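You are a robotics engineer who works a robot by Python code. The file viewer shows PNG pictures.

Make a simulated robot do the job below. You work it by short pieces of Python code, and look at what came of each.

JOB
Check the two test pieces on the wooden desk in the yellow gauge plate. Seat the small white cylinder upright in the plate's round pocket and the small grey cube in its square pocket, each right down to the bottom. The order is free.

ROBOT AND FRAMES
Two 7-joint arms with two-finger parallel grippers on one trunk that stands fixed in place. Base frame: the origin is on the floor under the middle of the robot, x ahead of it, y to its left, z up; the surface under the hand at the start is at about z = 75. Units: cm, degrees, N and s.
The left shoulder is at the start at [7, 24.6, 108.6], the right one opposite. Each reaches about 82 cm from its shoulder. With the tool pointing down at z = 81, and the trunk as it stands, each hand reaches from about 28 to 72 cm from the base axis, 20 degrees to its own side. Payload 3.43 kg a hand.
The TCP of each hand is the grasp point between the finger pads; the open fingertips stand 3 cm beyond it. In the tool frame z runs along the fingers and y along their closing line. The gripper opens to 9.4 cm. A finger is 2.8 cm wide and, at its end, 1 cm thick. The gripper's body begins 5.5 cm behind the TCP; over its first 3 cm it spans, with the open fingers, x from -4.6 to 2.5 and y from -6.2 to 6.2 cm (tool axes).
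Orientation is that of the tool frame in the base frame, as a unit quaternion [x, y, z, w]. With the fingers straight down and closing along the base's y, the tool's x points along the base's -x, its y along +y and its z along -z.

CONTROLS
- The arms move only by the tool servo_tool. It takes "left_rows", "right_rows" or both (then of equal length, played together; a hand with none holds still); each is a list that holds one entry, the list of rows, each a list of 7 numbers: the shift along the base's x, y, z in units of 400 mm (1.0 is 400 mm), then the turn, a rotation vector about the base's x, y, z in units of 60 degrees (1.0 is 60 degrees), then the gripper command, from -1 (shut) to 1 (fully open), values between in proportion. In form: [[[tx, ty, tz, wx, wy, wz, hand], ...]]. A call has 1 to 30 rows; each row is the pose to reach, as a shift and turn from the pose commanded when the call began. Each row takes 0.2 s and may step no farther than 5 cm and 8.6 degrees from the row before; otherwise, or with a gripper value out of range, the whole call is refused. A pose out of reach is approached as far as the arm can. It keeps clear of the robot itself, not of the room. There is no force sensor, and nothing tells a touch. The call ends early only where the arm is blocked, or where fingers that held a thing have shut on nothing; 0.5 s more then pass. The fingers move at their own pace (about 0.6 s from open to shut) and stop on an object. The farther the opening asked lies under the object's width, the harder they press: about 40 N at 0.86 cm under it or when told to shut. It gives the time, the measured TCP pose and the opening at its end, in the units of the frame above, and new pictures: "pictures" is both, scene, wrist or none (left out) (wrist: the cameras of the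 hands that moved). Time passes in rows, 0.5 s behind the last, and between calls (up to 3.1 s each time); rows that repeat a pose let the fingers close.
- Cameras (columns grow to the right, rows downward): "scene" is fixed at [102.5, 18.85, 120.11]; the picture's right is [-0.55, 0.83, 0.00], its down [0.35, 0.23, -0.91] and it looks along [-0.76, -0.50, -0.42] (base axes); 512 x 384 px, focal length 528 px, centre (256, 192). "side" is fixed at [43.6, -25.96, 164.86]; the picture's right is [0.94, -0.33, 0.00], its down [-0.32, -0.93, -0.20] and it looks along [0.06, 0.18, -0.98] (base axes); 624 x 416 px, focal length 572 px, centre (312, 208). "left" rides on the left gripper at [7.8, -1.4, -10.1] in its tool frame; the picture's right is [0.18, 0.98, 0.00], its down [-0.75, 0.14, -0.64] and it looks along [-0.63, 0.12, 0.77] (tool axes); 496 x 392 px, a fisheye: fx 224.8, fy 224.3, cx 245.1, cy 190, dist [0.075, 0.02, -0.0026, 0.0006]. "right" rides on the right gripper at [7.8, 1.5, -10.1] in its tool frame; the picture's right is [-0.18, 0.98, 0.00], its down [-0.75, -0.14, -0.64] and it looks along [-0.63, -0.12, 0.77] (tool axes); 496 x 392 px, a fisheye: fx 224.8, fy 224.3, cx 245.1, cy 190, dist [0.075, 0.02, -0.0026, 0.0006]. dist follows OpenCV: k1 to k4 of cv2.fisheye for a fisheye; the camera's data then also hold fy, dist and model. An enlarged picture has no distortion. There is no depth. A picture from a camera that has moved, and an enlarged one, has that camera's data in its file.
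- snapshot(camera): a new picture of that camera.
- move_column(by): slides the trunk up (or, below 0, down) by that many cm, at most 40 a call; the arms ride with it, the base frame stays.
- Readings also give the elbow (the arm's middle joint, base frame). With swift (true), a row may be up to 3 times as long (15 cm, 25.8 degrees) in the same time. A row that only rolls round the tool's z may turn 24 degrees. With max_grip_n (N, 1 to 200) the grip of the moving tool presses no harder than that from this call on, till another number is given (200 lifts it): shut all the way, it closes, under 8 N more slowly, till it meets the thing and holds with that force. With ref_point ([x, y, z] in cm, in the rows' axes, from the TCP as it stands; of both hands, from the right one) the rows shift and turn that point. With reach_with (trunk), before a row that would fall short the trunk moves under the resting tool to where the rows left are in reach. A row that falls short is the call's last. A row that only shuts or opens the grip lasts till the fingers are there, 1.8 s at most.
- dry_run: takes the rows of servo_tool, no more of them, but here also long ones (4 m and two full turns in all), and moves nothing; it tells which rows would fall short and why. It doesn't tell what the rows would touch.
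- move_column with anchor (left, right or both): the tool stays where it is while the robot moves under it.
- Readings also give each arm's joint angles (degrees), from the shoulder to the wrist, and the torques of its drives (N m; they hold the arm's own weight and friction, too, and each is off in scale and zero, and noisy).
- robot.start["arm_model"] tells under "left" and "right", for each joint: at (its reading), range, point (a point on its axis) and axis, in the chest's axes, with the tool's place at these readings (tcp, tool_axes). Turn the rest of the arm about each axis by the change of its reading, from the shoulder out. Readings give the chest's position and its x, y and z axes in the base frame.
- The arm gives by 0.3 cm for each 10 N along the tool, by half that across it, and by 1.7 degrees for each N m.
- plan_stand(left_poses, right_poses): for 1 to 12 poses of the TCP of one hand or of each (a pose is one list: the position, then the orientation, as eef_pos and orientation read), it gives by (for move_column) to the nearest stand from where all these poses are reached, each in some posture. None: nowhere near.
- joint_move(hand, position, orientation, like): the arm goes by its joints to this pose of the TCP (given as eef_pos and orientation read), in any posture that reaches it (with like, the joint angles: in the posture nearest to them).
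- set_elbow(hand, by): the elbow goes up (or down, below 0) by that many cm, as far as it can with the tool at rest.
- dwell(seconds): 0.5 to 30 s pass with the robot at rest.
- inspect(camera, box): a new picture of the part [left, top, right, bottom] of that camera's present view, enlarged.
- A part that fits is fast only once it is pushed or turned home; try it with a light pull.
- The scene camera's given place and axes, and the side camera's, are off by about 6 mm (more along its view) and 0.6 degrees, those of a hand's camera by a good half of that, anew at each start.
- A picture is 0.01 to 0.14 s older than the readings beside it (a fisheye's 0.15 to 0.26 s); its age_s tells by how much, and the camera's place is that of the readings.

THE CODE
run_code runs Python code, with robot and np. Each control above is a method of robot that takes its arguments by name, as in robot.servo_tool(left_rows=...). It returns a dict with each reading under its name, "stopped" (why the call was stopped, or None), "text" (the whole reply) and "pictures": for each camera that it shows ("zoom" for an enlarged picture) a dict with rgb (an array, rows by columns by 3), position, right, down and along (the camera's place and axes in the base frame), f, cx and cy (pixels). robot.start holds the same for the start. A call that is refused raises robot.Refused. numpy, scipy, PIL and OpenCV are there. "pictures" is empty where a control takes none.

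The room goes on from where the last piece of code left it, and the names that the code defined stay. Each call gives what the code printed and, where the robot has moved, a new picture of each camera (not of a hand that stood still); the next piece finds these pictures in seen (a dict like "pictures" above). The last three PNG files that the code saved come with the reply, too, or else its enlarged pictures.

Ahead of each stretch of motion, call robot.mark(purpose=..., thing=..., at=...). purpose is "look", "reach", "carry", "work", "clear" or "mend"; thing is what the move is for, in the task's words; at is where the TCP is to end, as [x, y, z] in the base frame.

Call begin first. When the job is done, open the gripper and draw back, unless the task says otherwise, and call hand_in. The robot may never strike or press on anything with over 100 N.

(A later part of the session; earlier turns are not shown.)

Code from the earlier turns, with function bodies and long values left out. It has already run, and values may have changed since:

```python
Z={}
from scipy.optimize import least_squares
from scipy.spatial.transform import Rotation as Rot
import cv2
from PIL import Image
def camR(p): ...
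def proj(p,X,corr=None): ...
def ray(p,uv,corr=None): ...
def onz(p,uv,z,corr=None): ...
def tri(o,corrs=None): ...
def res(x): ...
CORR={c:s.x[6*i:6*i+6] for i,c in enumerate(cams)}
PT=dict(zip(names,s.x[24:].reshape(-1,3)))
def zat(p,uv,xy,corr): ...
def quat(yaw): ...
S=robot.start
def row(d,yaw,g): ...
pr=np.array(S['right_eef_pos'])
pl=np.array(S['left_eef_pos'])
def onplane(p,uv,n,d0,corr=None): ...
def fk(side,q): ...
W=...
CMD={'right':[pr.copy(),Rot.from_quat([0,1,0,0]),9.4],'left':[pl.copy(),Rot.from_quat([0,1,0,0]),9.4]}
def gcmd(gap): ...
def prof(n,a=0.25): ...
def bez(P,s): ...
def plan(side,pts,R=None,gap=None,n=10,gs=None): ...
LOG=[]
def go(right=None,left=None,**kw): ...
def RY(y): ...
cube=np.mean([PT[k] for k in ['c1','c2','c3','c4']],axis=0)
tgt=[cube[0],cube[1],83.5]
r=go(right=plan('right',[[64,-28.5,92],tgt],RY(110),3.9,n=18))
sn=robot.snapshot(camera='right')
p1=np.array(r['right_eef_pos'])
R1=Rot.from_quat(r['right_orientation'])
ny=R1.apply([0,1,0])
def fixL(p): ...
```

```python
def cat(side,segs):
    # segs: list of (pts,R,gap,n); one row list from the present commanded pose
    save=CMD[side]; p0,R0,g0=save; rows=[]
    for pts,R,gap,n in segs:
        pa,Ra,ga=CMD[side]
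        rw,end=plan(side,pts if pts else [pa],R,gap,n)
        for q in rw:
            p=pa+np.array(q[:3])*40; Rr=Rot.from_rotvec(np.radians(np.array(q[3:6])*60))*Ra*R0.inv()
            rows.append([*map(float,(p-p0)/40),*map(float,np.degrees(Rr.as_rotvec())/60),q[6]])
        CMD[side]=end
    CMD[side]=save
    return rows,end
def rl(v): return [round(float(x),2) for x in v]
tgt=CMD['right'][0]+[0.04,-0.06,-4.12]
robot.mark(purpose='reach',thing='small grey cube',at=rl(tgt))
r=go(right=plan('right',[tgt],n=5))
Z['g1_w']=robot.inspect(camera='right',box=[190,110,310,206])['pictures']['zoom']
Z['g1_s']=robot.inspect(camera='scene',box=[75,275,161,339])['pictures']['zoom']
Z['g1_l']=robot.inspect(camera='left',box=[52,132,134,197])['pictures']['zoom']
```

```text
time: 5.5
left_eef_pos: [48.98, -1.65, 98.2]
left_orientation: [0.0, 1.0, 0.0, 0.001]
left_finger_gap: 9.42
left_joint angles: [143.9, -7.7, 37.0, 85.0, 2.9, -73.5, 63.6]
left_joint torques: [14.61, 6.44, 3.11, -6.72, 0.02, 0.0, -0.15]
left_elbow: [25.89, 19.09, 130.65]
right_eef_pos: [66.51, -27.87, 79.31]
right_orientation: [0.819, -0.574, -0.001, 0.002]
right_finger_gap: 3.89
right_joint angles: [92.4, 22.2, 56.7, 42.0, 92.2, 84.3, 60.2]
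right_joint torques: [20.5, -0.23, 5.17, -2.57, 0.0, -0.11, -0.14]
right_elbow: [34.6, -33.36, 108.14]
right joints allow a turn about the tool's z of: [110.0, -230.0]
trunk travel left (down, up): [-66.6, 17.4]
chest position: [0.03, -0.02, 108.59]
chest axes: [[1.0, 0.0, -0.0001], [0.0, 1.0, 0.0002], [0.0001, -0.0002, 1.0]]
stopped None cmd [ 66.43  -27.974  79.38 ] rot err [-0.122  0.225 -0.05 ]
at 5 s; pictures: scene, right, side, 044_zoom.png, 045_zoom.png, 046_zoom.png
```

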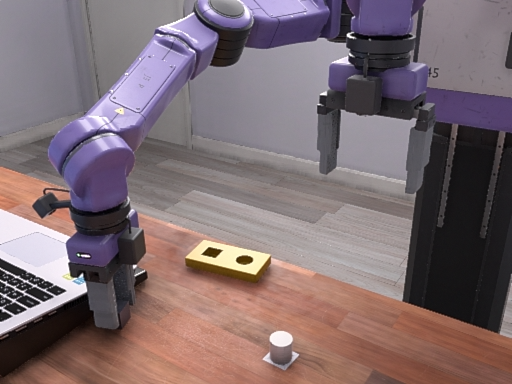

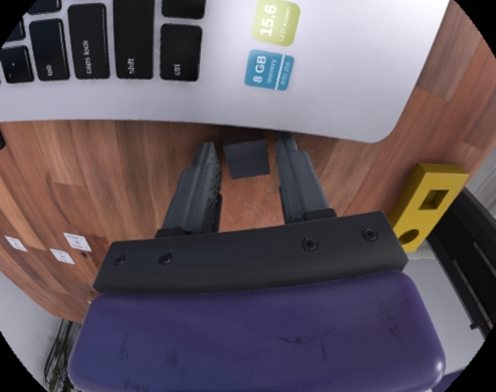

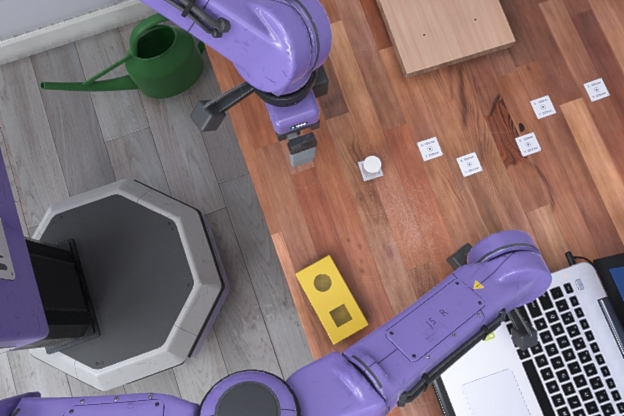

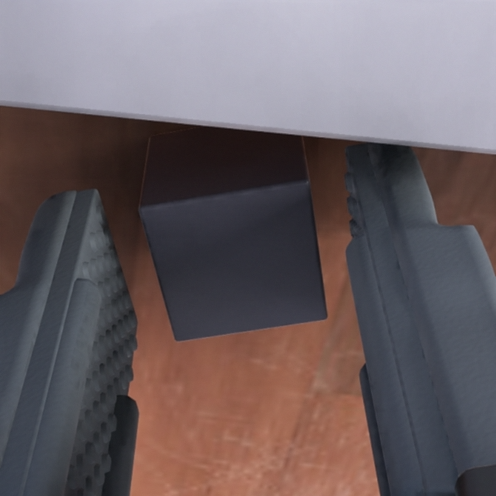

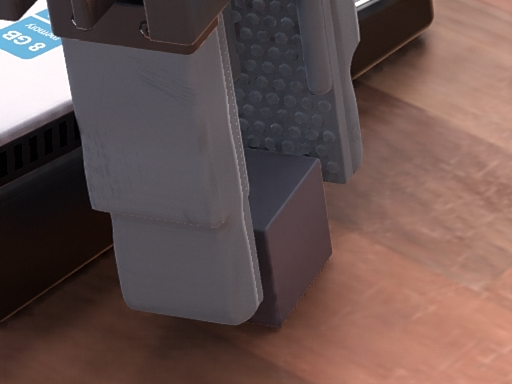

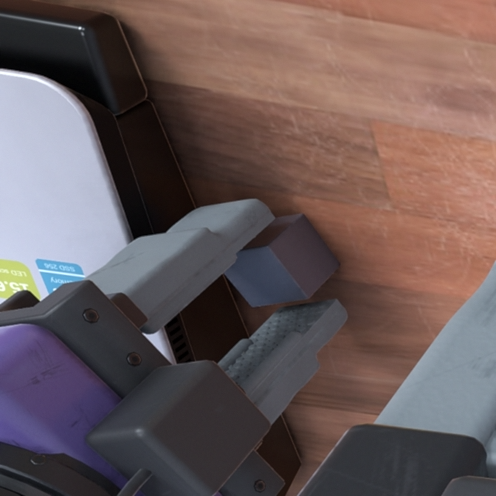

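```python
p1=np.array(r['right_eef_pos']); R1=Rot.from_quat(r['right_orientation']); ny=R1.apply([0,1,0]); fixL(Z['g1_l'])
print('tool by cam',Z['g1_w']['position']-R1.apply([7.8,1.5,-10.1]))
for k,uv in dict(c2=(139,208),c3=(309,180),c4=(328,319),c1=(175,341)).items():
    print(k,onz(Z['g1_w'],uv,77.485,CORR['right'])-PT[k])
for k,c,uv,sg in [('g1_w','right',(96,189),-1),('g1_s','scene',(345,184),1),('g1_l','left',(279,310),-1),('g1_l','left',(338,299),-1)]:
    print(k,onplane(Z[k],uv,ny,ny@cube+sg*1.945,CORR[c]))
```

```text
tool by cam [ 66.279 -27.908  79.328]
c2 [-0.27  -0.128 -0.002]
c3 [-0.262 -0.111  0.002]
c4 [-0.263 -0.123  0.005]
c1 [-0.237 -0.12  -0.007]
g1_w [ 68.556 -28.2    75.976]
g1_s [ 64.058 -27.206  76.32 ]
g1_l [ 68.517 -28.081  76.941]
g1_l [ 67.602 -25.561  76.757]
at 5 s; pictures: none, as the robot has not moved
```

```python
robot.mark(purpose='reach',thing='small grey cube',at=rl(CMD['right'][0]))
r=go(right=([[0,0,0,0,0,0,-1]],[CMD['right'][0],CMD['right'][1],0.0]),max_grip_n=20)
Z['g2_w']=robot.inspect(camera='right',box=[190,110,310,206])['pictures']['zoom']
Z['g2_s']=robot.inspect(camera='scene',box=[75,275,161,339])['pictures']['zoom']
```

```text
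time: 6.8
left_eef_pos: [48.98, -1.65, 98.2]
left_orientation: [0.0, 1.0, 0.0, 0.001]
left_finger_gap: 9.42
left_joint angles: [143.9, -7.7, 37.0, 85.0, 2.9, -73.5, 63.6]
left_joint torques: [14.8, 6.48, 3.01, -6.81, 0.02, 0.02, -0.12]
left_elbow: [25.89, 19.09, 130.65]
right_eef_pos: [66.55, -27.9, 79.33]
right_orientation: [0.819, -0.574, -0.001, 0.002]
right_finger_gap: 2.56
right_joint angles: [92.4, 22.1, 56.8, 41.7, 92.3, 84.4, 60.0]
right_joint torques: [20.58, -0.83, 4.98, -2.95, 0.03, -0.03, -0.18]
right_elbow: [34.7, -33.05, 107.99]
right joints allow a turn about the tool's z of: [110.0, -230.0]
trunk travel left (down, up): [-66.6, 17.4]
chest position: [0.03, -0.02, 108.59]
chest axes: [[1.0, 0.0, -0.0002], [0.0, 1.0, 0.0001], [0.0002, -0.0001, 1.0]]
stopped None cmd [ 66.43  -27.974  79.38 ] rot err [-0.122  0.225 -0.05 ]
at 7 s; pictures: scene, right, side, 049_zoom.png, 050_zoom.png
```

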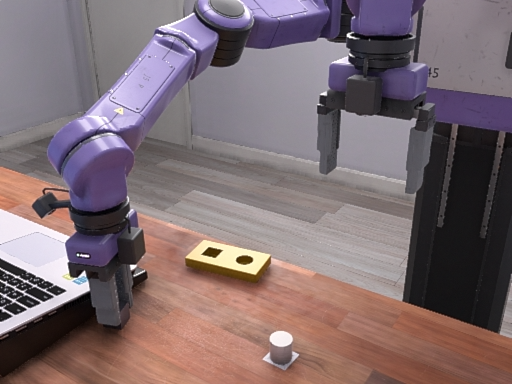

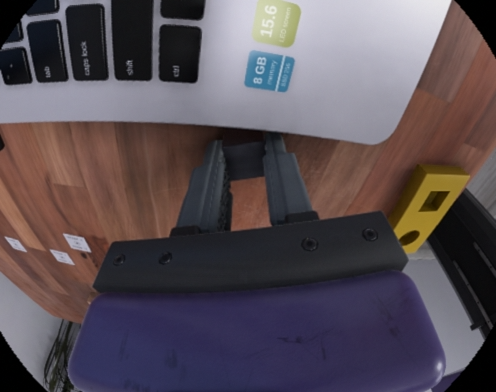

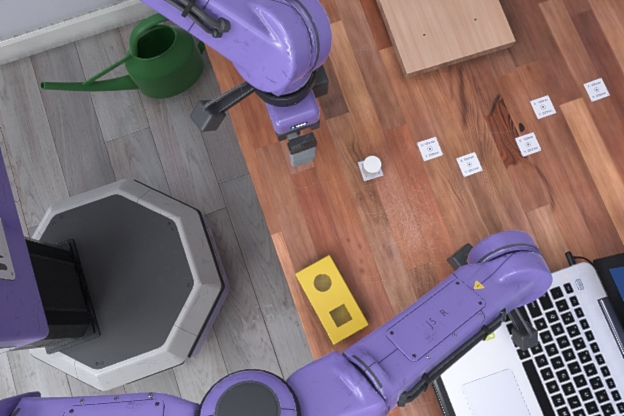

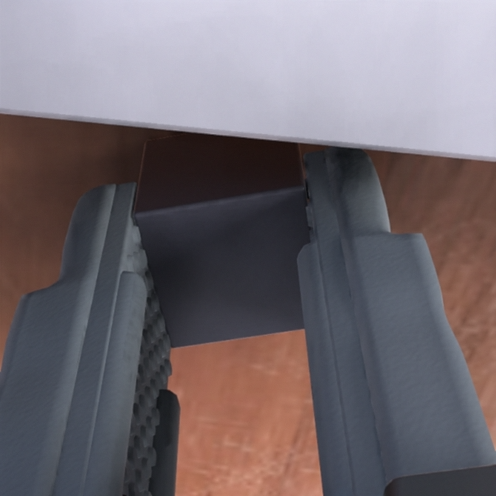

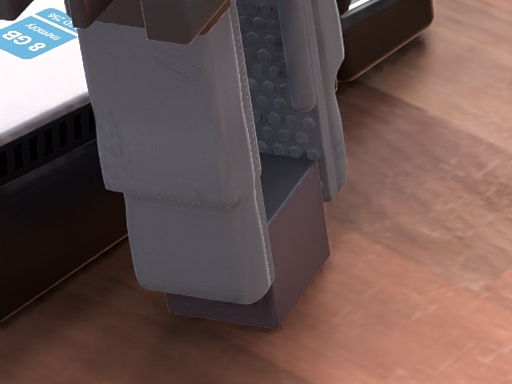

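```python
sq=np.mean([PT[k] for k in ['sa','sb','sc','sd']],axis=0)
p0=CMD['right'][0]; ZG=p0[2]
tgt=np.array([sq[0]+p0[0]-cube[0],sq[1]+p0[1]-cube[1],ZG+(76.47+0.7-74.9)])
robot.mark(purpose='carry',thing='small grey cube',at=rl(tgt))
r=go(right=plan('right',[p0+[0,0.5,8],tgt+[0,0,5],tgt],RY(99.3),n=14))
Z['i1_w']=robot.inspect(camera='right',box=[200,95,290,175])['pictures']['zoom']
Z['i1_s']=robot.inspect(camera='scene',box=[180,215,266,279])['pictures']['zoom']
Z['i1_l']=robot.inspect(camera='left',box=[45,30,127,95])['pictures']['zoom']
```

```text
time: 10.0
left_eef_pos: [48.98, -1.66, 98.21]
left_orientation: [0.0, 1.0, 0.0, 0.001]
left_finger_gap: 9.42
left_joint angles: [143.9, -7.7, 37.0, 85.0, 2.9, -73.5, 63.6]
left_joint torques: [14.91, 6.0, 3.16, -6.86, -0.04, 0.01, -0.13]
left_elbow: [25.89, 19.09, 130.65]
right_eef_pos: [47.81, -26.47, 81.71]
right_orientation: [0.761, -0.648, 0.0, 0.002]
right_finger_gap: 2.56
right_joint angles: [113.7, 54.2, 48.6, 108.1, 75.1, 77.4, 106.3]
right_joint torques: [13.6, -2.38, 8.17, -0.28, -0.07, -0.1, -0.16]
right_elbow: [24.77, -47.05, 114.21]
right joints allow a turn about the tool's z of: [70.0, -280.0]
trunk travel left (down, up): [-66.6, 17.4]
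chest position: [0.02, -0.02, 108.59]
chest axes: [[1.0, 0.0, -0.0001], [0.0, 1.0, 0.0002], [0.0001, -0.0002, 1.0]]
stopped None cmd [ 47.807 -26.428  81.65 ] rot err [-0.175  0.148 -0.13 ]
at 10 s; pictures: scene, right, side, 053_zoom.png, 054_zoom.png, 055_zoom.png
```

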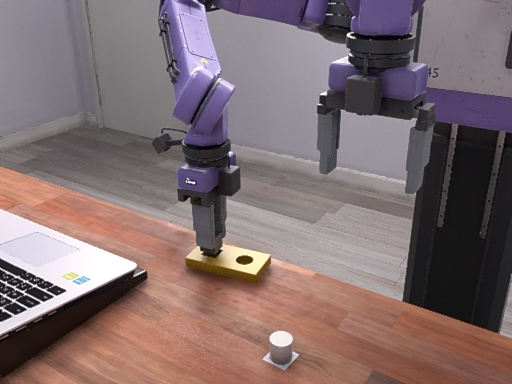

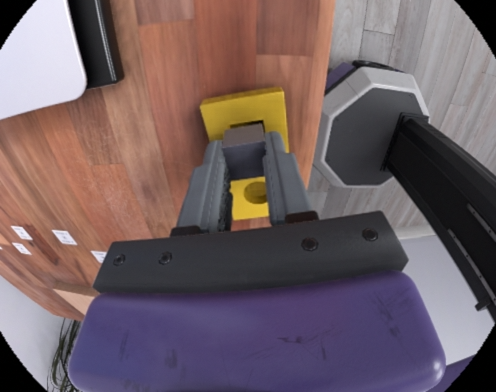

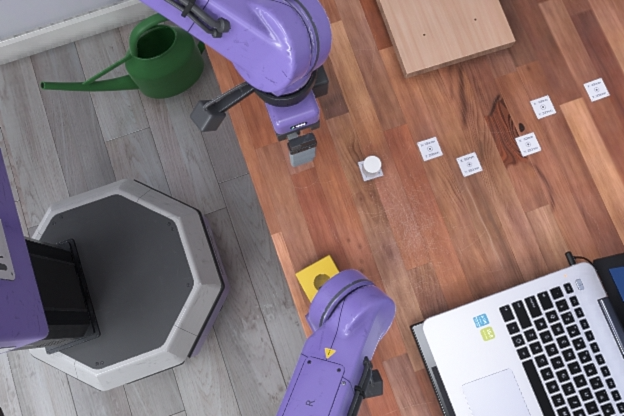

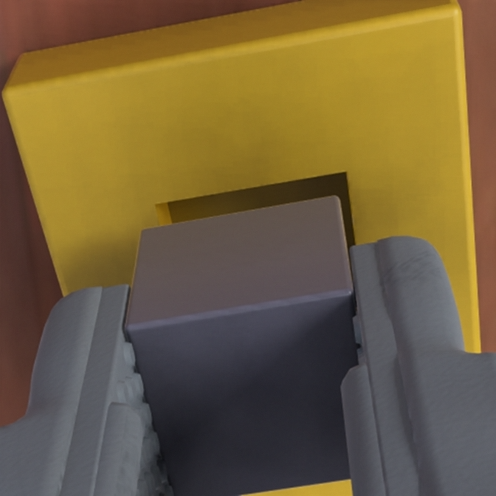

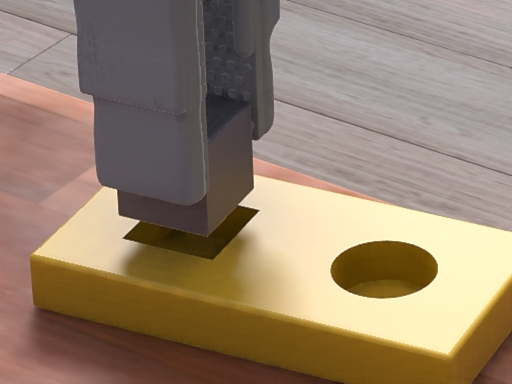

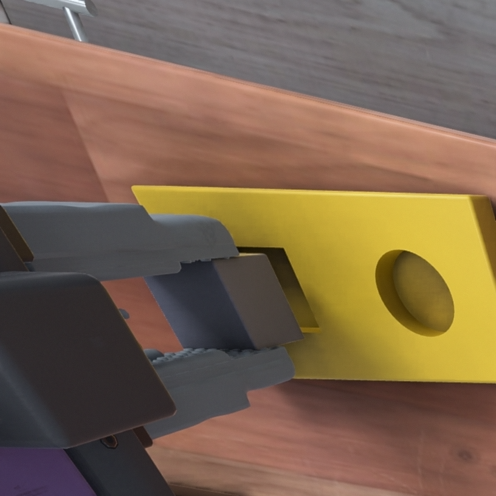

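```python
from scipy.ndimage import map_coordinates, gaussian_filter
def normals(uv):
    t=np.gradient(uv,axis=0); t/=np.linalg.norm(t,axis=1)[:,None]; return np.c_[-t[:,1],t[:,0]],t
def edge_pts(p,uv,w=3):
    if 'sm' not in p: p['sm']=gaussian_filter(p['rgb'].astype(float),(0.7,0.7,0))
    n,t=normals(uv); o=np.arange(-w-0.5,w+0.51,0.1); out=[]
    for q,nn,tt in zip(uv,n,t):
        v=0
        for k in (-2,-1,0,1,2):
            P=q+o[:,None]*nn+k*tt
            v=v+np.stack([map_coordinates(p['sm'][...,c],[P[:,1]-.5,P[:,0]-.5],order=1,mode='nearest') for c in range(3)],1)
        g=np.linalg.norm(v[10:]-v[:-10],axis=1); oo=o[5:-5]; i=np.argmax(g); m=(abs(oo-oo[i])<1.3); ww=np.maximum(g[m]-.6*g[i],0)
        out.append(q+nn*(oo[m]@ww)/ww.sum())
    return np.array(out),n
def seg(a,b,t0=.1,t1=.9,n=14): return a+np.linspace(t0,t1,n)[:,None]*(b-a)
def arc(c,r_,a0,a1,n=30,R=None):
    a=np.radians(np.linspace(a0,a1,n)); d=np.c_[r_*np.cos(a),r_*np.sin(a),0*a]
    return c+(d if R is None else R.apply(d))
def sqc(c,a,yaw):
    R=Rot.from_euler('z',yaw,degrees=True); return {k:c+R.apply([sx*a/2,sy*a/2,0]) for k,(sx,sy) in dict(a=(-1,1),b=(1,1),c=(1,-1),d=(-1,-1)).items()}
def efit(model,x0,prior,ws=(4,3,2),show=True,tag='fit'):
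    x=np.array(x0,float)
    for w in ws:
        E=[edge_pts(Z[k],uv,w) for k,uv in model(x)]
        def rs(x): return np.concatenate([np.sum((uv-e)*n,1)/0.7 for (k,uv),(e,n) in zip(model(x),E)]+[prior(x)])
        s=least_squares(rs,x,loss='soft_l1'); x=s.x
    if show:
        ims={}
        for (k,uv),(e,n) in zip(model(x),E):
            d=np.sum((uv-e)*n,1); print(k,'mean %.2f sd %.2f'%(d.mean(),d.std()),end=' | ')
            ims.setdefault(k,[]).append((uv,e))
        print(); tiles=[]
        for k,L in ims.items():
            A=np.vstack([u for u,e in L]); c=(A.min(0)+A.max(0))/2; h=(A.max(0)-A.min(0)).max()/2+20; sc=500/(2*h)
            M=np.array([[sc,0,250-sc*(c[0]-.5)],[0,sc,250-sc*(c[1]-.5)]]); im=cv2.warpAffine((255*(Z[k]['rgb']/255.)**.7).astype(np.uint8),M,(500,500),flags=cv2.INTER_CUBIC)
            for uv,e in L:
                for q in uv: cv2.circle(im,tuple(int(round(v)) for v in (q-c)*sc+250),1,(255,0,0),-1)
            tiles.append(im)
        Image.fromarray(np.hstack(tiles)).save(tag+'.png')
    return x,np.sqrt(np.diag(np.linalg.pinv(s.jac.T@s.jac)))
# plate model from the start views
PV=['side_sq','scene_sq','left_plate','right_plate']
def mplate(x):
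    c=np.array([sq[0],sq[1],76.47]); Q=sqc(c,x[0],x[1]); cur=[seg(Q[a],Q[b]) for a,b in ['ab','bc','cd','da']]+[arc(np.array([x[2],x[3],76.47]),x[4],0,350,36)]
    return [(k,proj(Z[k],X,CORR[k.split('_')[0]])+x[5+2*i:7+2*i]) for i,k in enumerate(PV) for X in cur]
xp,e=efit(mplate,[2.655,9.2,PT['ro'][0],PT['ro'][1],1.38]+[0]*8,lambda x:x[5:]/3,tag='plate')
print(xp,e)
# cylinder from the start views
def sil(p,corr,c,r_,h,R=None,t0=.15,t1=.85):
    R=Rot.identity() if R is None else R
    cam=ray(p,(0,0),corr)[0]; d=R.inv().apply(cam-c); a=np.arctan2(d[1],d[0]); b=np.arccos(r_/np.hypot(d[0],d[1]))
    return [seg(c+R.apply([r_*np.cos(t),r_*np.sin(t),0]),c+R.apply([r_*np.cos(t),r_*np.sin(t),h]),t0,t1) for t in (a-b,a+b)],np.degrees(a)
CV=['side_cyl','scene_cyl','left_cyl','right_cyl']
def mcyl(x):
    out=[]
    for i,k in enumerate(CV):
        co=CORR[k.split('_')[0]]; c=np.array([PT['cy'][0],PT['cy'][1],PT['cy'][2]-x[1]]); L,a=sil(Z[k],co,c,x[0],x[1])
        cur=[arc(c+[0,0,x[1]-.015],x[0]-.015,a+110,a+250)]
        if k=='scene_cyl': cur+=L+[arc(c+[0,0,.015],x[0]-.015,a-50,a+50)]
        out+=[(k,proj(Z[k],X,co)+x[2+2*i:4+2*i]) for X in cur]
    return out
xc,e=efit(mcyl,[1.31,2.75]+[0]*8,lambda x:x[2:]/3,tag='cyl'); print(xc,e)
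```

```text
side_sq mean 0.06 sd 0.04 | side_sq mean 0.14 sd 0.06 | side_sq mean -0.05 sd 0.08 | side_sq mean 0.07 sd 0.02 | side_sq mean -0.06 sd 0.18 | scene_sq mean -0.20 sd 0.08 | scene_sq mean -0.07 sd 0.03 | scene_sq mean -0.18 sd 0.07 | scene_sq mean -0.19 sd 0.04 | scene_sq mean 0.14 sd 0.08 | left_plate mean -0.11 sd 0.05 | left_plate mean -0.06 sd 0.12 | left_plate mean 0.17 sd 0.05 | left_plate mean 0.15 sd 0.04 | left_plate mean -0.03 sd 0.18 | right_plate mean 0.08 sd 0.04 | right_plate mean 0.02 sd 0.05 | right_plate mean 0.02 sd 0.02 | right_plate mean 0.04 sd 0.03 | right_plate mean -0.04 sd 0.06 | 
[  2.673   9.266  46.864 -20.843   1.377  -0.039   0.151  -0.155  -0.022  -0.226   0.596   0.226   0.343] [0.003 0.139 0.004 0.004 0.002 0.118 0.119 0.154 0.097 0.128 0.115 0.11  0.118]
side_cyl mean -0.02 sd 0.13 | scene_cyl mean -0.01 sd 0.09 | scene_cyl mean 0.06 sd 0.47 | scene_cyl mean 0.02 sd 0.20 | scene_cyl mean -0.11 sd 0.58 | left_cyl mean -0.01 sd 0.05 | right_cyl mean 0.01 sd 0.09 | 
[ 1.377  2.793  0.577 -0.394  0.07  -1.092 -0.542  1.228  0.494  1.198] [0.003 0.008 0.214 0.202 0.115 0.184 0.224 0.178 0.243 0.209]
at 10 s; pictures: plate.png, cyl.png
```

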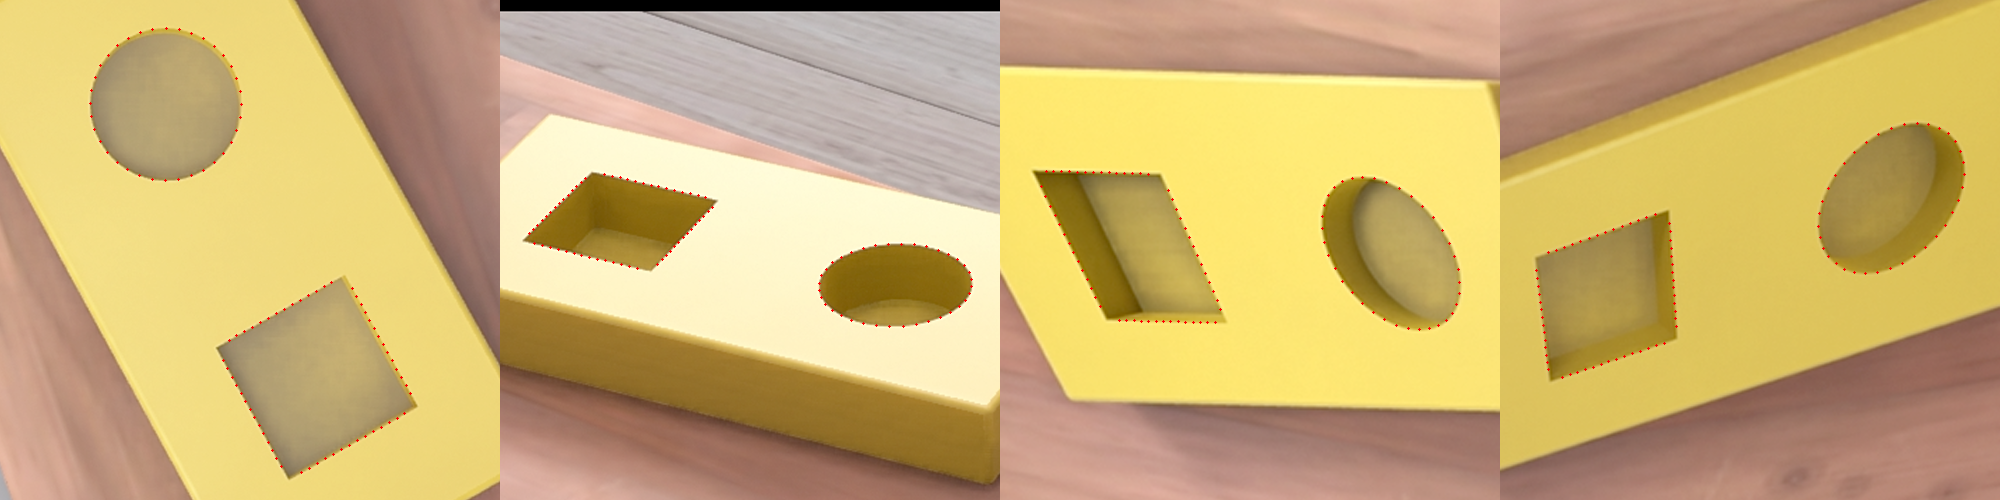

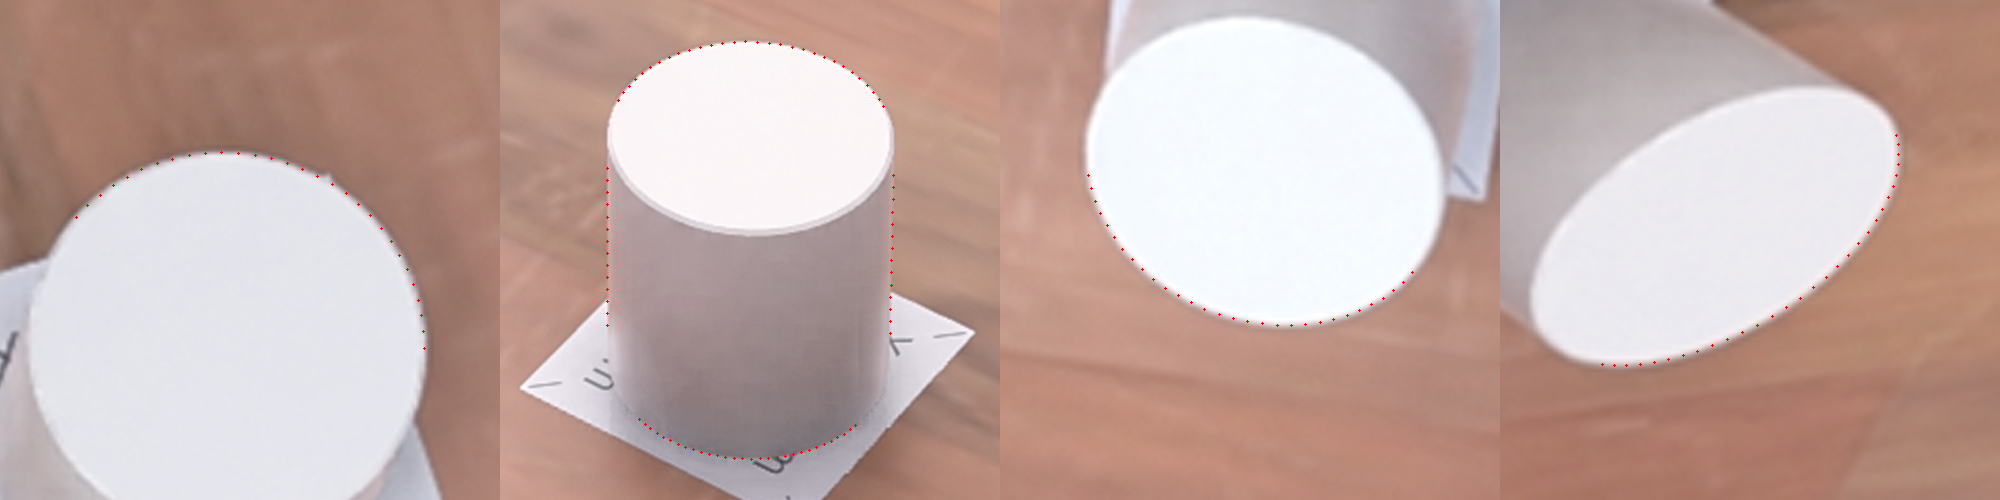

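```python
SQ=np.array([sq[0],sq[1],76.47]); SA,SY=xp[0],xp[1]; RO=np.array([xp[2],xp[3],76.47]); RR=xp[4]
def cubev(c,a,R):
    # c: centre of bottom face; a: effective side (silhouette of the rounded edges)
    V={}
    for k,(sx,sy) in dict(a=(-1,1),b=(1,1),c=(1,-1),d=(-1,-1)).items():
        V[k]=c+R.apply([sx*a/2,sy*a/2,0]); V[k.upper()]=c+R.apply([sx*a/2,sy*a/2,a])
    return V
ED={'side_cube':['BC','CD','da','ab'],'scene_cube':['CD','DA','Aa','Cc','cb','ba'],'left_cube':['DC','CB','Bb','ba','ad'],'right_cube':['CB','dD','da','DC']}
ED['side_cube']=['BC','CD']
def mcube0(x):
    V=cubev(np.array([cube[0],cube[1],cube[2]-x[0]]),x[0],Rot.from_euler('z',x[1],degrees=True))
    return [(k,proj(Z[k],seg(V[a],V[b]),CORR[k.split('_')[0]])+x[2+2*i:4+2*i]) for i,k in enumerate(ED) for a,b in ED[k]]
xq,e=efit(mcube0,[2.6,20]+[0]*8,lambda x:x[2:]/3,tag='cube0'); print(xq,e)
fixL(Z['i1_l'])
print('rough', tri({'scene_plate':(0,0),'left_plate':(0,0)}) is not None)
def tri2(L):
    A=np.zeros((3,3));b=np.zeros(3)
    for k,c,uv in L:
        c,d=ray(Z[k],uv,CORR[c]); M=np.eye(3)-np.outer(d,d);A+=M;b+=M@c
    return np.linalg.solve(A,b)
Q=sqc(SQ,SA,SY)
print(tri2([('i1_s','scene',(208,236)),('i1_l','left',(303,339))])-Q['b'],tri2([('i1_s','scene',(253,188)),('i1_l','left',(266,254))])-Q['a'])
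print(onz(Z['i1_w'],(155,204),76.47,CORR['right'])-Q['c'],onz(Z['i1_w'],(347,171),76.47,CORR['right'])-Q['d'])
Z['i1_w2']=robot.inspect(camera='right',box=[190,80,310,230])['pictures']['zoom']
Image.fromarray(Z['i1_w2']['rgb']).save('w2.png')
```

```text
side_cube mean 0.00 sd 0.19 | side_cube mean 0.00 sd 0.14 | scene_cube mean 0.09 sd 0.05 | scene_cube mean 0.09 sd 0.15 | scene_cube mean -0.23 sd 0.09 | scene_cube mean 0.33 sd 0.35 | scene_cube mean -0.15 sd 0.18 | scene_cube mean -0.04 sd 0.16 | left_cube mean -0.11 sd 0.07 | left_cube mean -0.14 sd 0.09 | left_cube mean 0.09 sd 0.26 | left_cube mean -0.16 sd 0.11 | left_cube mean -0.17 sd 0.55 | right_cube mean 0.05 sd 0.08 | right_cube mean 0.13 sd 0.37 | right_cube mean -0.04 sd 0.12 | right_cube mean -0.10 sd 0.13 | 
[ 2.615 20.04   0.001  0.026 -0.708  0.555 -0.419  0.439  0.548  0.846] [0.002 0.147 0.204 0.193 0.117 0.126 0.151 0.112 0.157 0.135]
rough True
[ 0.12  -0.115  0.828] [ 0.165 -0.137  0.762]
[-0.173  0.047  0.   ] [-0.131  0.069  0.   ]
at 10 s; pictures: cube0.png, w2.png
```

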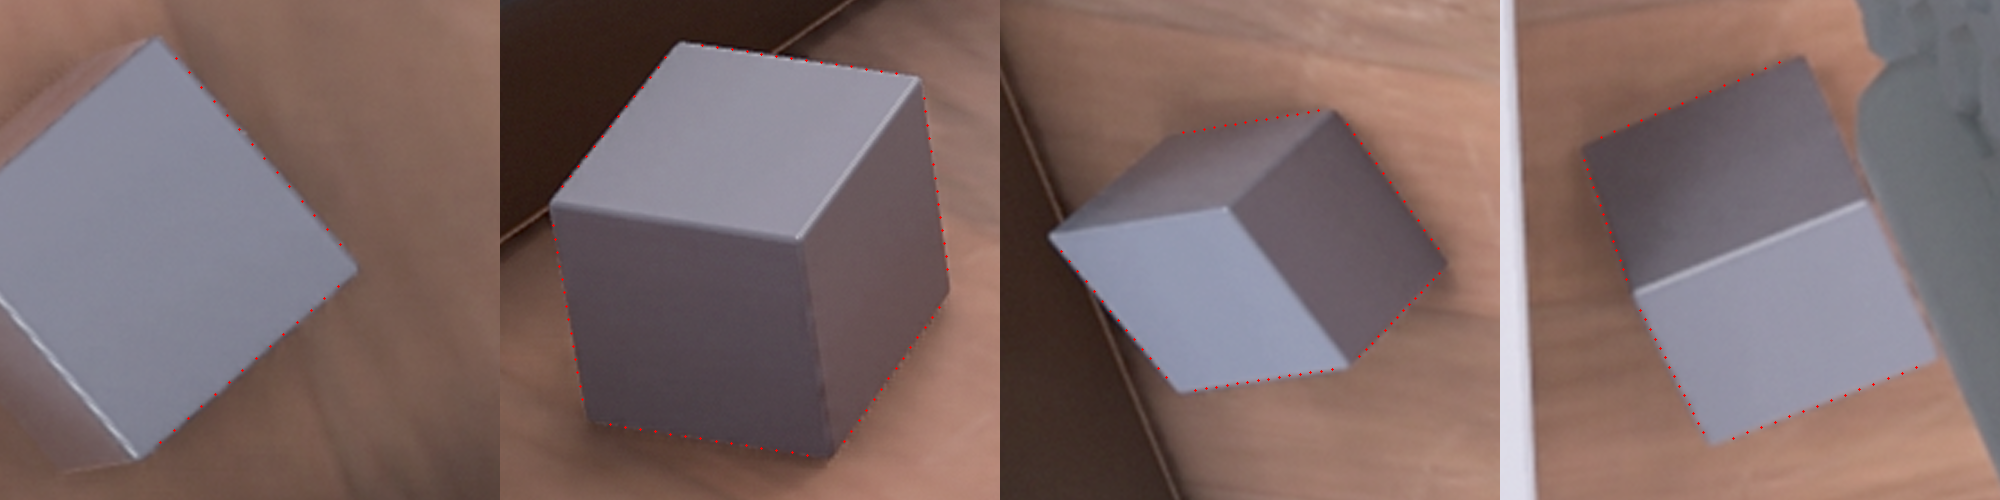

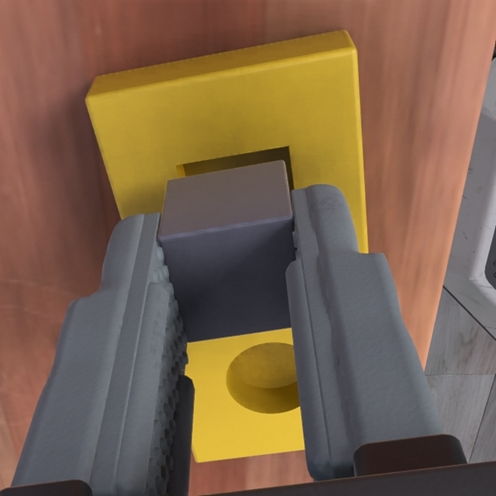

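```python
CA=xq[0]; RP=Rot.from_euler('z',SY,degrees=True)
def cubefit(tag,x0,edges,pk,tagname='cf'):
    Q=sqc(SQ,SA,SY)
    def model(x):
        V=cubev(SQ+RP.apply(x[:3]),CA,RP*Rot.from_rotvec(np.radians(x[3:6]))); out=[]
        for v,E in edges.items():
            k=tag+'_'+v
            co={'s':CORR['scene'],'l':CORR['left'],'w':CORR['right']+x[10:16]}[v[0]]; off={'s':x[6:8],'l':x[8:10],'w':0}[v[0]]
            cur=[seg(V[e[0][0]],V[e[0][1]],*e[1:]) for e in E]
            for e in pk[v]:
                cur.append(arc(RO,RR,e[1],e[2]) if e[0]=='o' else seg(Q[e[0][0]],Q[e[0][1]],*e[1:]))
            out+=[(k,proj(Z[k],X,co)+off) for X in cur]
        return out
    return efit(model,x0,lambda x:np.r_[x[3:6]/1.0,x[6:10]/3,x[10:13]/.2,x[13:16]/.2],ws=(5,3,2),tag=tagname)
def wrist0(k,L):
    s=least_squares(lambda d:np.r_[np.concatenate([proj(Z[k],X,CORR['right']+d)[0]-uv for X,uv in L]),d[:3]/.2,d[3:]/.2],np.zeros(6)); return s.x
w0=wrist0('i1_w',[(Q['c'],(155,204)),(Q['d'],(347,171))])
edges={'s':[('cb',),('ba',),('aA',.08,.55),('cC',.06,.26,5)],'l':[('ab',),('bB',.05,.2,4),('DC',.2,.85),('aA',.08,.55,8)],'w':[('cd',),('cC',.08,.55),('dD',.08,.5)],'w2':[('AB',.15,.85)]}
pk={'s':[('bc',),('ab',),('o',0,350),('ad',.06,.22,4),('cd',.08,.3,4)],'l':[('ab',),('ad',.1,.5,7),('o',0,350)],'w':[('cd',),('da',.05,.35,8),('cb',.03,.08,3)],'w2':[('o',-120,110)]}
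xf,e=cubefit('i1',np.r_[.12,-.13,.78,0,0,0,0,0,0,0,w0],edges,pk); print(xf,e,sep='\n')
```

```text
i1_s mean -1.14 sd 0.67 | i1_s mean -1.43 sd 0.18 | i1_s mean -0.30 sd 0.53 | i1_s mean -0.20 sd 0.18 | i1_s mean -0.11 sd 0.06 | i1_s mean -0.59 sd 0.15 | i1_s mean 0.16 sd 0.38 | i1_s mean -0.01 sd 0.03 | i1_s mean 0.29 sd 0.07 | i1_l mean -1.40 sd 0.17 | i1_l mean 0.46 sd 0.04 | i1_l mean -1.51 sd 0.05 | i1_l mean -1.06 sd 0.81 | i1_l mean 0.59 sd 0.17 | i1_l mean -0.34 sd 0.04 | i1_l mean -0.10 sd 0.74 | i1_w mean -0.14 sd 0.25 | i1_w mean -0.35 sd 0.61 | i1_w mean 0.24 sd 0.35 | i1_w mean 0.00 sd 0.21 | i1_w mean -0.34 sd 0.16 | i1_w mean 1.78 sd 0.08 | i1_w2 mean 0.05 sd 0.14 | i1_w2 mean -0.06 sd 0.22 | 
[ 0.096 -0.055  0.77   1.039  0.616  0.219  0.247  0.261 -1.224  0.093 -0.169 -0.203 -0.126  0.599 -0.167  0.058]
[0.007 0.006 0.009 0.409 0.336 0.179 0.16  0.117 0.219 0.175 0.048 0.04  0.017 0.121 0.144 0.118]
at 10 s; pictures: cf.png
```

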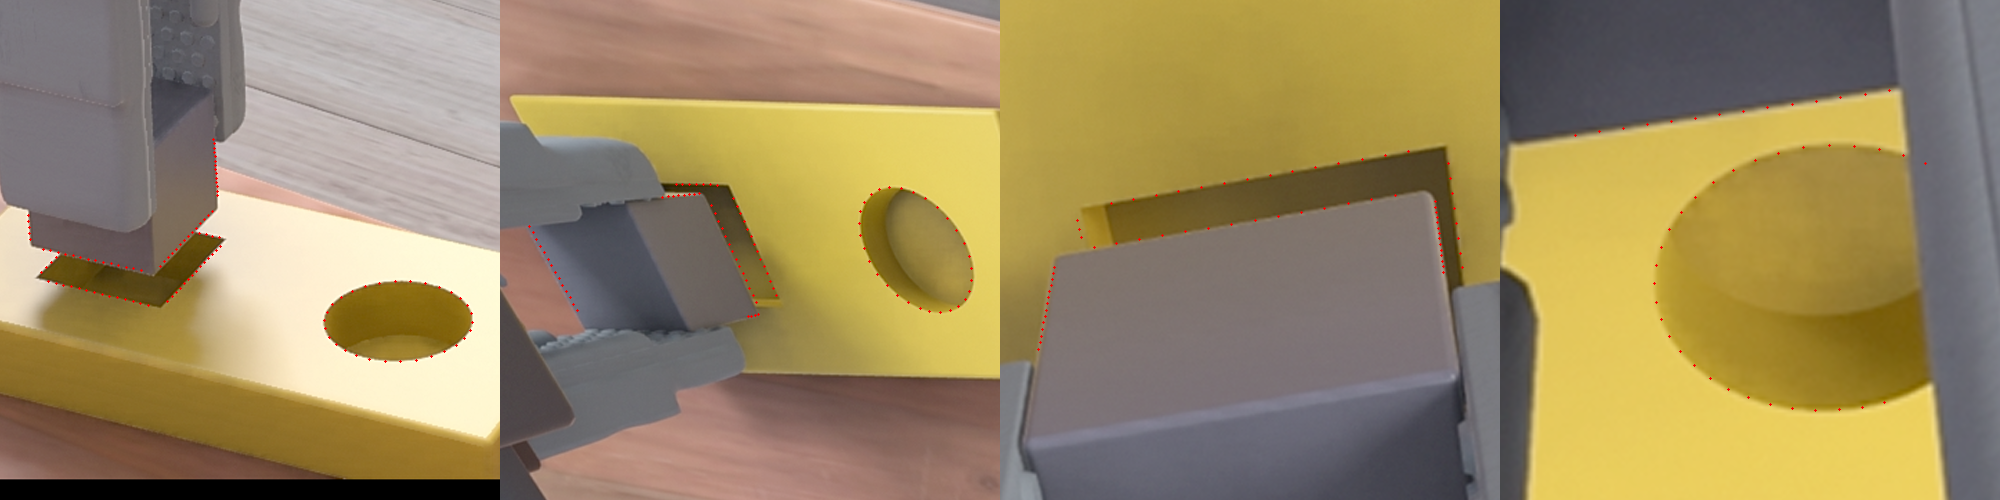

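```python
def shots(tag,sb=[180,215,266,279],lb=[45,30,127,95]):
    Z[tag+'_w2']=robot.inspect(camera='right',box=[190,80,310,230])['pictures']['zoom']
    Z[tag+'_w']=robot.inspect(camera='right',box=[200,95,290,175])['pictures']['zoom']
    Z[tag+'_s']=robot.inspect(camera='scene',box=sb)['pictures']['zoom']
    Z[tag+'_l']=fixL(robot.inspect(camera='left',box=lb)['pictures']['zoom'])
shots('i2'); print(Z['i2_w']['position'],Z['i1_w']['position'])
xf,e=cubefit('i2',np.r_[.11,-.08,.72,0,0,0,0,0,0,0,xf[10:]],edges,pk); print(xf,e,sep='\n')
```

```text
[ 47.64 -34.24  91.72] [ 47.64 -34.24  91.72]
i2_s mean -1.14 sd 0.66 | i2_s mean -1.43 sd 0.17 | i2_s mean -0.30 sd 0.53 | i2_s mean -0.19 sd 0.18 | i2_s mean -0.12 sd 0.07 | i2_s mean -0.59 sd 0.15 | i2_s mean 0.16 sd 0.38 | i2_s mean -0.01 sd 0.03 | i2_s mean 0.29 sd 0.07 | i2_l mean -1.40 sd 0.18 | i2_l mean 0.49 sd 0.07 | i2_l mean -1.54 sd 0.06 | i2_l mean -1.07 sd 0.81 | i2_l mean 0.59 sd 0.17 | i2_l mean -0.34 sd 0.03 | i2_l mean -0.11 sd 0.74 | i2_w mean -0.14 sd 0.24 | i2_w mean -0.34 sd 0.61 | i2_w mean 0.23 sd 0.35 | i2_w mean 0.00 sd 0.21 | i2_w mean -0.34 sd 0.16 | i2_w mean 1.70 sd 0.07 | i2_w2 mean 0.05 sd 0.14 | i2_w2 mean -0.02 sd 0.40 | 
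[ 0.096 -0.054  0.77   1.056  0.618  0.22   0.247  0.26  -1.219  0.098 -0.169 -0.204 -0.125  0.599 -0.167  0.063]
[0.007 0.006 0.009 0.408 0.337 0.179 0.16  0.117 0.219 0.175 0.048 0.04  0.017 0.12  0.145 0.119]
at 10 s; pictures: cf.png
```

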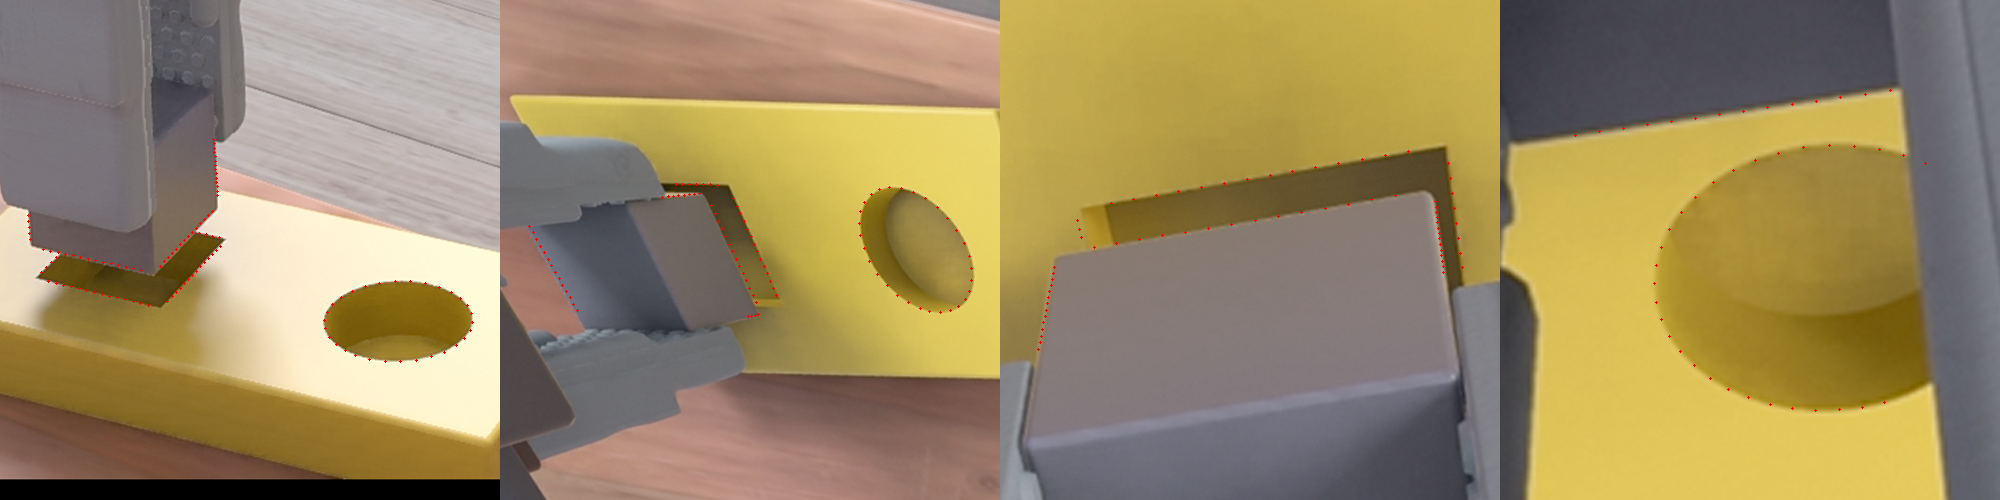

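```python
def cubefit(tag,x0,edges,pk,tagname='cf',lag=0.1):
    Q=sqc(SQ,SA,SY)
    def model(x):
        out=[]
        for v,E in edges.items():
            dz={'s':0,'l':x[16],'w':x[17]}[v[0]]
            V=cubev(SQ+RP.apply(x[:3])+[0,0,dz],CA,RP*Rot.from_rotvec(np.radians(x[3:6])))
            k=tag+'_'+v
            co={'s':CORR['scene'],'l':CORR['left'],'w':CORR['right']+x[10:16]}[v[0]]; off={'s':x[6:8],'l':x[8:10],'w':0}[v[0]]
            cur=[seg(V[e[0][0]],V[e[0][1]],*e[1:]) for e in E]
            for e in pk[v]:
                cur.append(arc(RO,RR,e[1],e[2]) if e[0]=='o' else seg(Q[e[0][0]],Q[e[0][1]],*e[1:]))
            out+=[(k,proj(Z[k],X,co)+off) for X in cur]
        return out
    return efit(model,x0,lambda x:np.r_[x[3:6]/1.0,x[6:10]/3,x[10:13]/.2,x[13:16]/.2,x[16:18]/lag],ws=(5,3,2),tag=tagname)
pk['w2']=[('o',-110,105)]
xf,e=cubefit('i2',np.r_[.11,-.08,.72,0,0,0,0,0,0,0,xf[10:16],0.03,0.05],edges,pk); print(xf,e,sep='\n')
print([Z['i2_'+v]['age_s'] for v in 'slw'])
```

```text
i2_s mean 0.12 sd 0.54 | i2_s mean -0.03 sd 0.37 | i2_s mean -0.14 sd 0.12 | i2_s mean -0.34 sd 0.06 | i2_s mean 0.12 sd 0.07 | i2_s mean -0.21 sd 0.15 | i2_s mean 0.16 sd 0.12 | i2_s mean 0.23 sd 0.03 | i2_s mean -0.09 sd 0.07 | i2_l mean -0.02 sd 0.30 | i2_l mean 1.03 sd 0.22 | i2_l mean -0.02 sd 0.30 | i2_l mean -0.84 sd 0.89 | i2_l mean -0.20 sd 0.17 | i2_l mean -0.24 sd 0.03 | i2_l mean -0.12 sd 0.18 | i2_w mean -0.10 sd 0.19 | i2_w mean -0.78 sd 0.64 | i2_w mean 0.32 sd 0.28 | i2_w mean -0.22 sd 0.04 | i2_w mean -0.11 sd 0.16 | i2_w mean 1.71 sd 0.11 | i2_w2 mean -0.08 sd 0.07 | i2_w2 mean -0.06 sd 0.22 | 
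[ 0.087 -0.067  0.697  0.208 -0.055  0.309  0.003 -0.041 -0.386  0.017 -0.02  -0.119 -0.167  0.37   0.264  0.432  0.208  0.106]
[0.007 0.009 0.01  0.366 0.293 0.158 0.161 0.111 0.153 0.158 0.063 0.05  0.022 0.146 0.184 0.162 0.013 0.029]
[0.029, 0.193, 0.235]
at 10 s; pictures: cf.png
```

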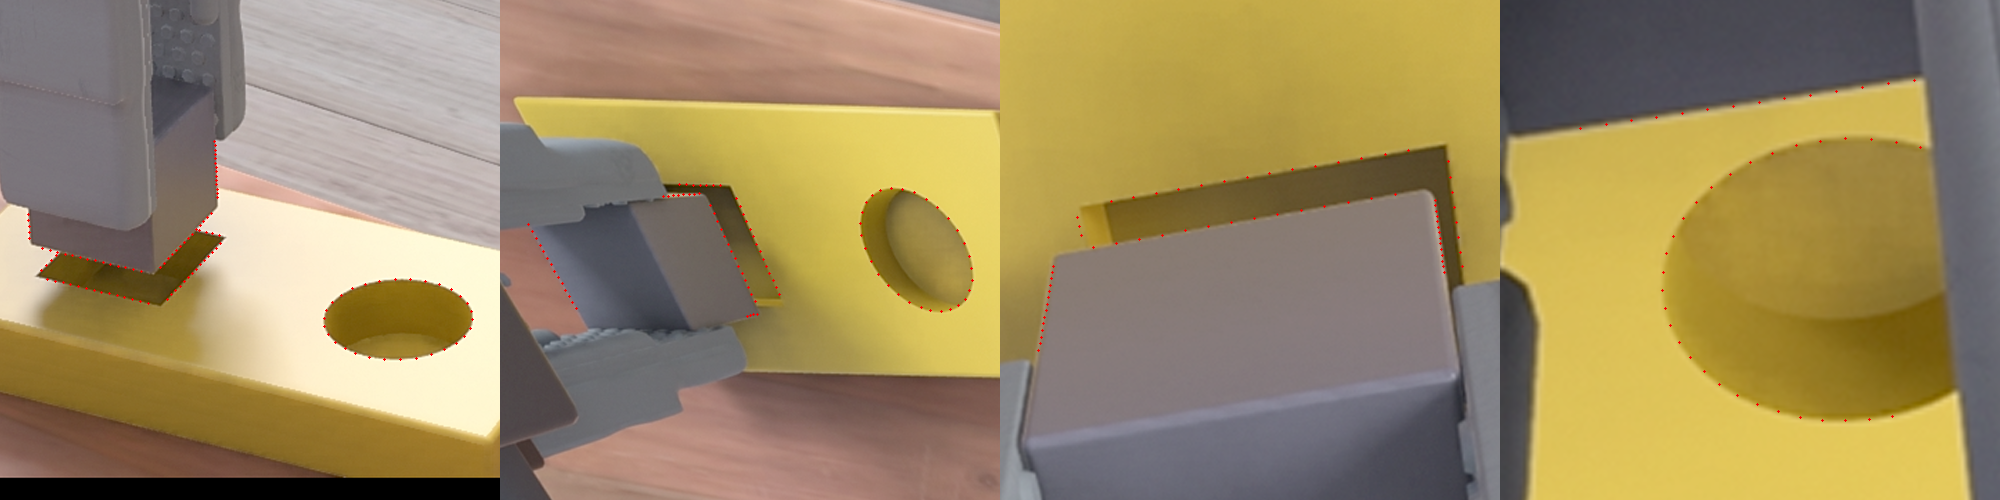

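```python
tgt=CMD['right'][0]-RP.apply([0.085,-0.06,0.48])
robot.mark(purpose='carry',thing='small grey cube',at=rl(tgt))
r=go(right=cat('right',[([tgt],None,None,3),(None,None,None,1)]))
shots('i3')
edges={'s':[('cb',),('ba',),('aA',.08,.55),('cC',.06,.26,5)],'l':[('ab',),('DC',.2,.85)],'w':[('cd',),('cC',.08,.55),('dD',.08,.5)],'w2':[('AB',.15,.4)]}
pk={'s':[('bc',),('ab',),('o',0,350)],'l':[('ab',),('ad',.08,.25,5),('o',0,350)],'w':[('cd',),('da',.03,.2,6)],'w2':[('o',-50,105)]}
xf,e=cubefit('i3',np.r_[0,0,.2,0,0,0,0,0,0,0,xf[10:16],0,0],edges,pk,lag=0.01); print(xf,e,sep='\n')
Image.fromarray(Z['i3_w']['rgb']).save('a.png');Image.fromarray(Z['i3_s']['rgb']).save('b.png')
```

```text
time: 11.1
left_eef_pos: [48.98, -1.66, 98.2]
left_orientation: [0.0, 1.0, 0.0, 0.001]
left_finger_gap: 9.42
left_joint angles: [143.9, -7.7, 37.0, 85.0, 2.9, -73.5, 63.6]
left_joint torques: [14.77, 6.57, 3.24, -6.78, 0.0, 0.02, -0.11]
left_elbow: [25.89, 19.09, 130.65]
right_eef_pos: [47.58, -26.41, 81.13]
right_orientation: [0.761, -0.648, 0.0, 0.002]
right_finger_gap: 2.56
right_joint angles: [113.0, 54.1, 48.4, 108.2, 74.7, 76.7, 107.0]
right_joint torques: [13.46, -3.35, 7.89, -0.36, 0.0, -0.09, -0.15]
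right_elbow: [24.97, -46.86, 114.15]
right joints allow a turn about the tool's z of: [70.0, -280.0]
trunk travel left (down, up): [-66.6, 17.4]
chest position: [0.02, -0.03, 108.59]
chest axes: [[1.0, 0.0, -0.0001], [0.0, 1.0, 0.0002], [0.0001, -0.0002, 1.0]]
stopped None cmd [ 47.713 -26.383  81.17 ] rot err [-0.175  0.148 -0.13 ]
i3_s mean 0.24 sd 0.22 | i3_s mean -0.53 sd 0.72 | i3_s mean -0.01 sd 0.12 | i3_s mean -1.41 sd 0.06 | i3_s mean 0.22 sd 0.05 | i3_s mean -0.19 sd 0.07 | i3_s mean 0.16 sd 0.27 | i3_l mean 1.02 sd 1.57 | i3_l mean -0.31 sd 0.23 | i3_l mean -0.11 sd 0.14 | i3_l mean 0.34 sd 0.52 | i3_l mean -0.10 sd 0.20 | i3_w mean 0.01 sd 0.10 | i3_w mean -0.65 sd 1.29 | i3_w mean 0.35 sd 0.94 | i3_w mean -0.21 sd 0.15 | i3_w mean 0.20 sd 0.22 | i3_w2 mean -0.11 sd 0.03 | i3_w2 mean 0.06 sd 0.26 | 
[ 0.148  0.125  0.261  0.91  -1.435 -0.688  0.27  -0.056 -0.313  0.713  0.074 -0.449  0.061  1.268  1.002  0.137  0.059 -0.302]
[0.01  0.01  0.01  0.399 0.37  0.231 0.183 0.121 0.152 0.18  0.07  0.047 0.024 0.142 0.216 0.176 0.015 0.027]
at 11 s; pictures: scene, right, side, cf.png, a.png, b.png
```

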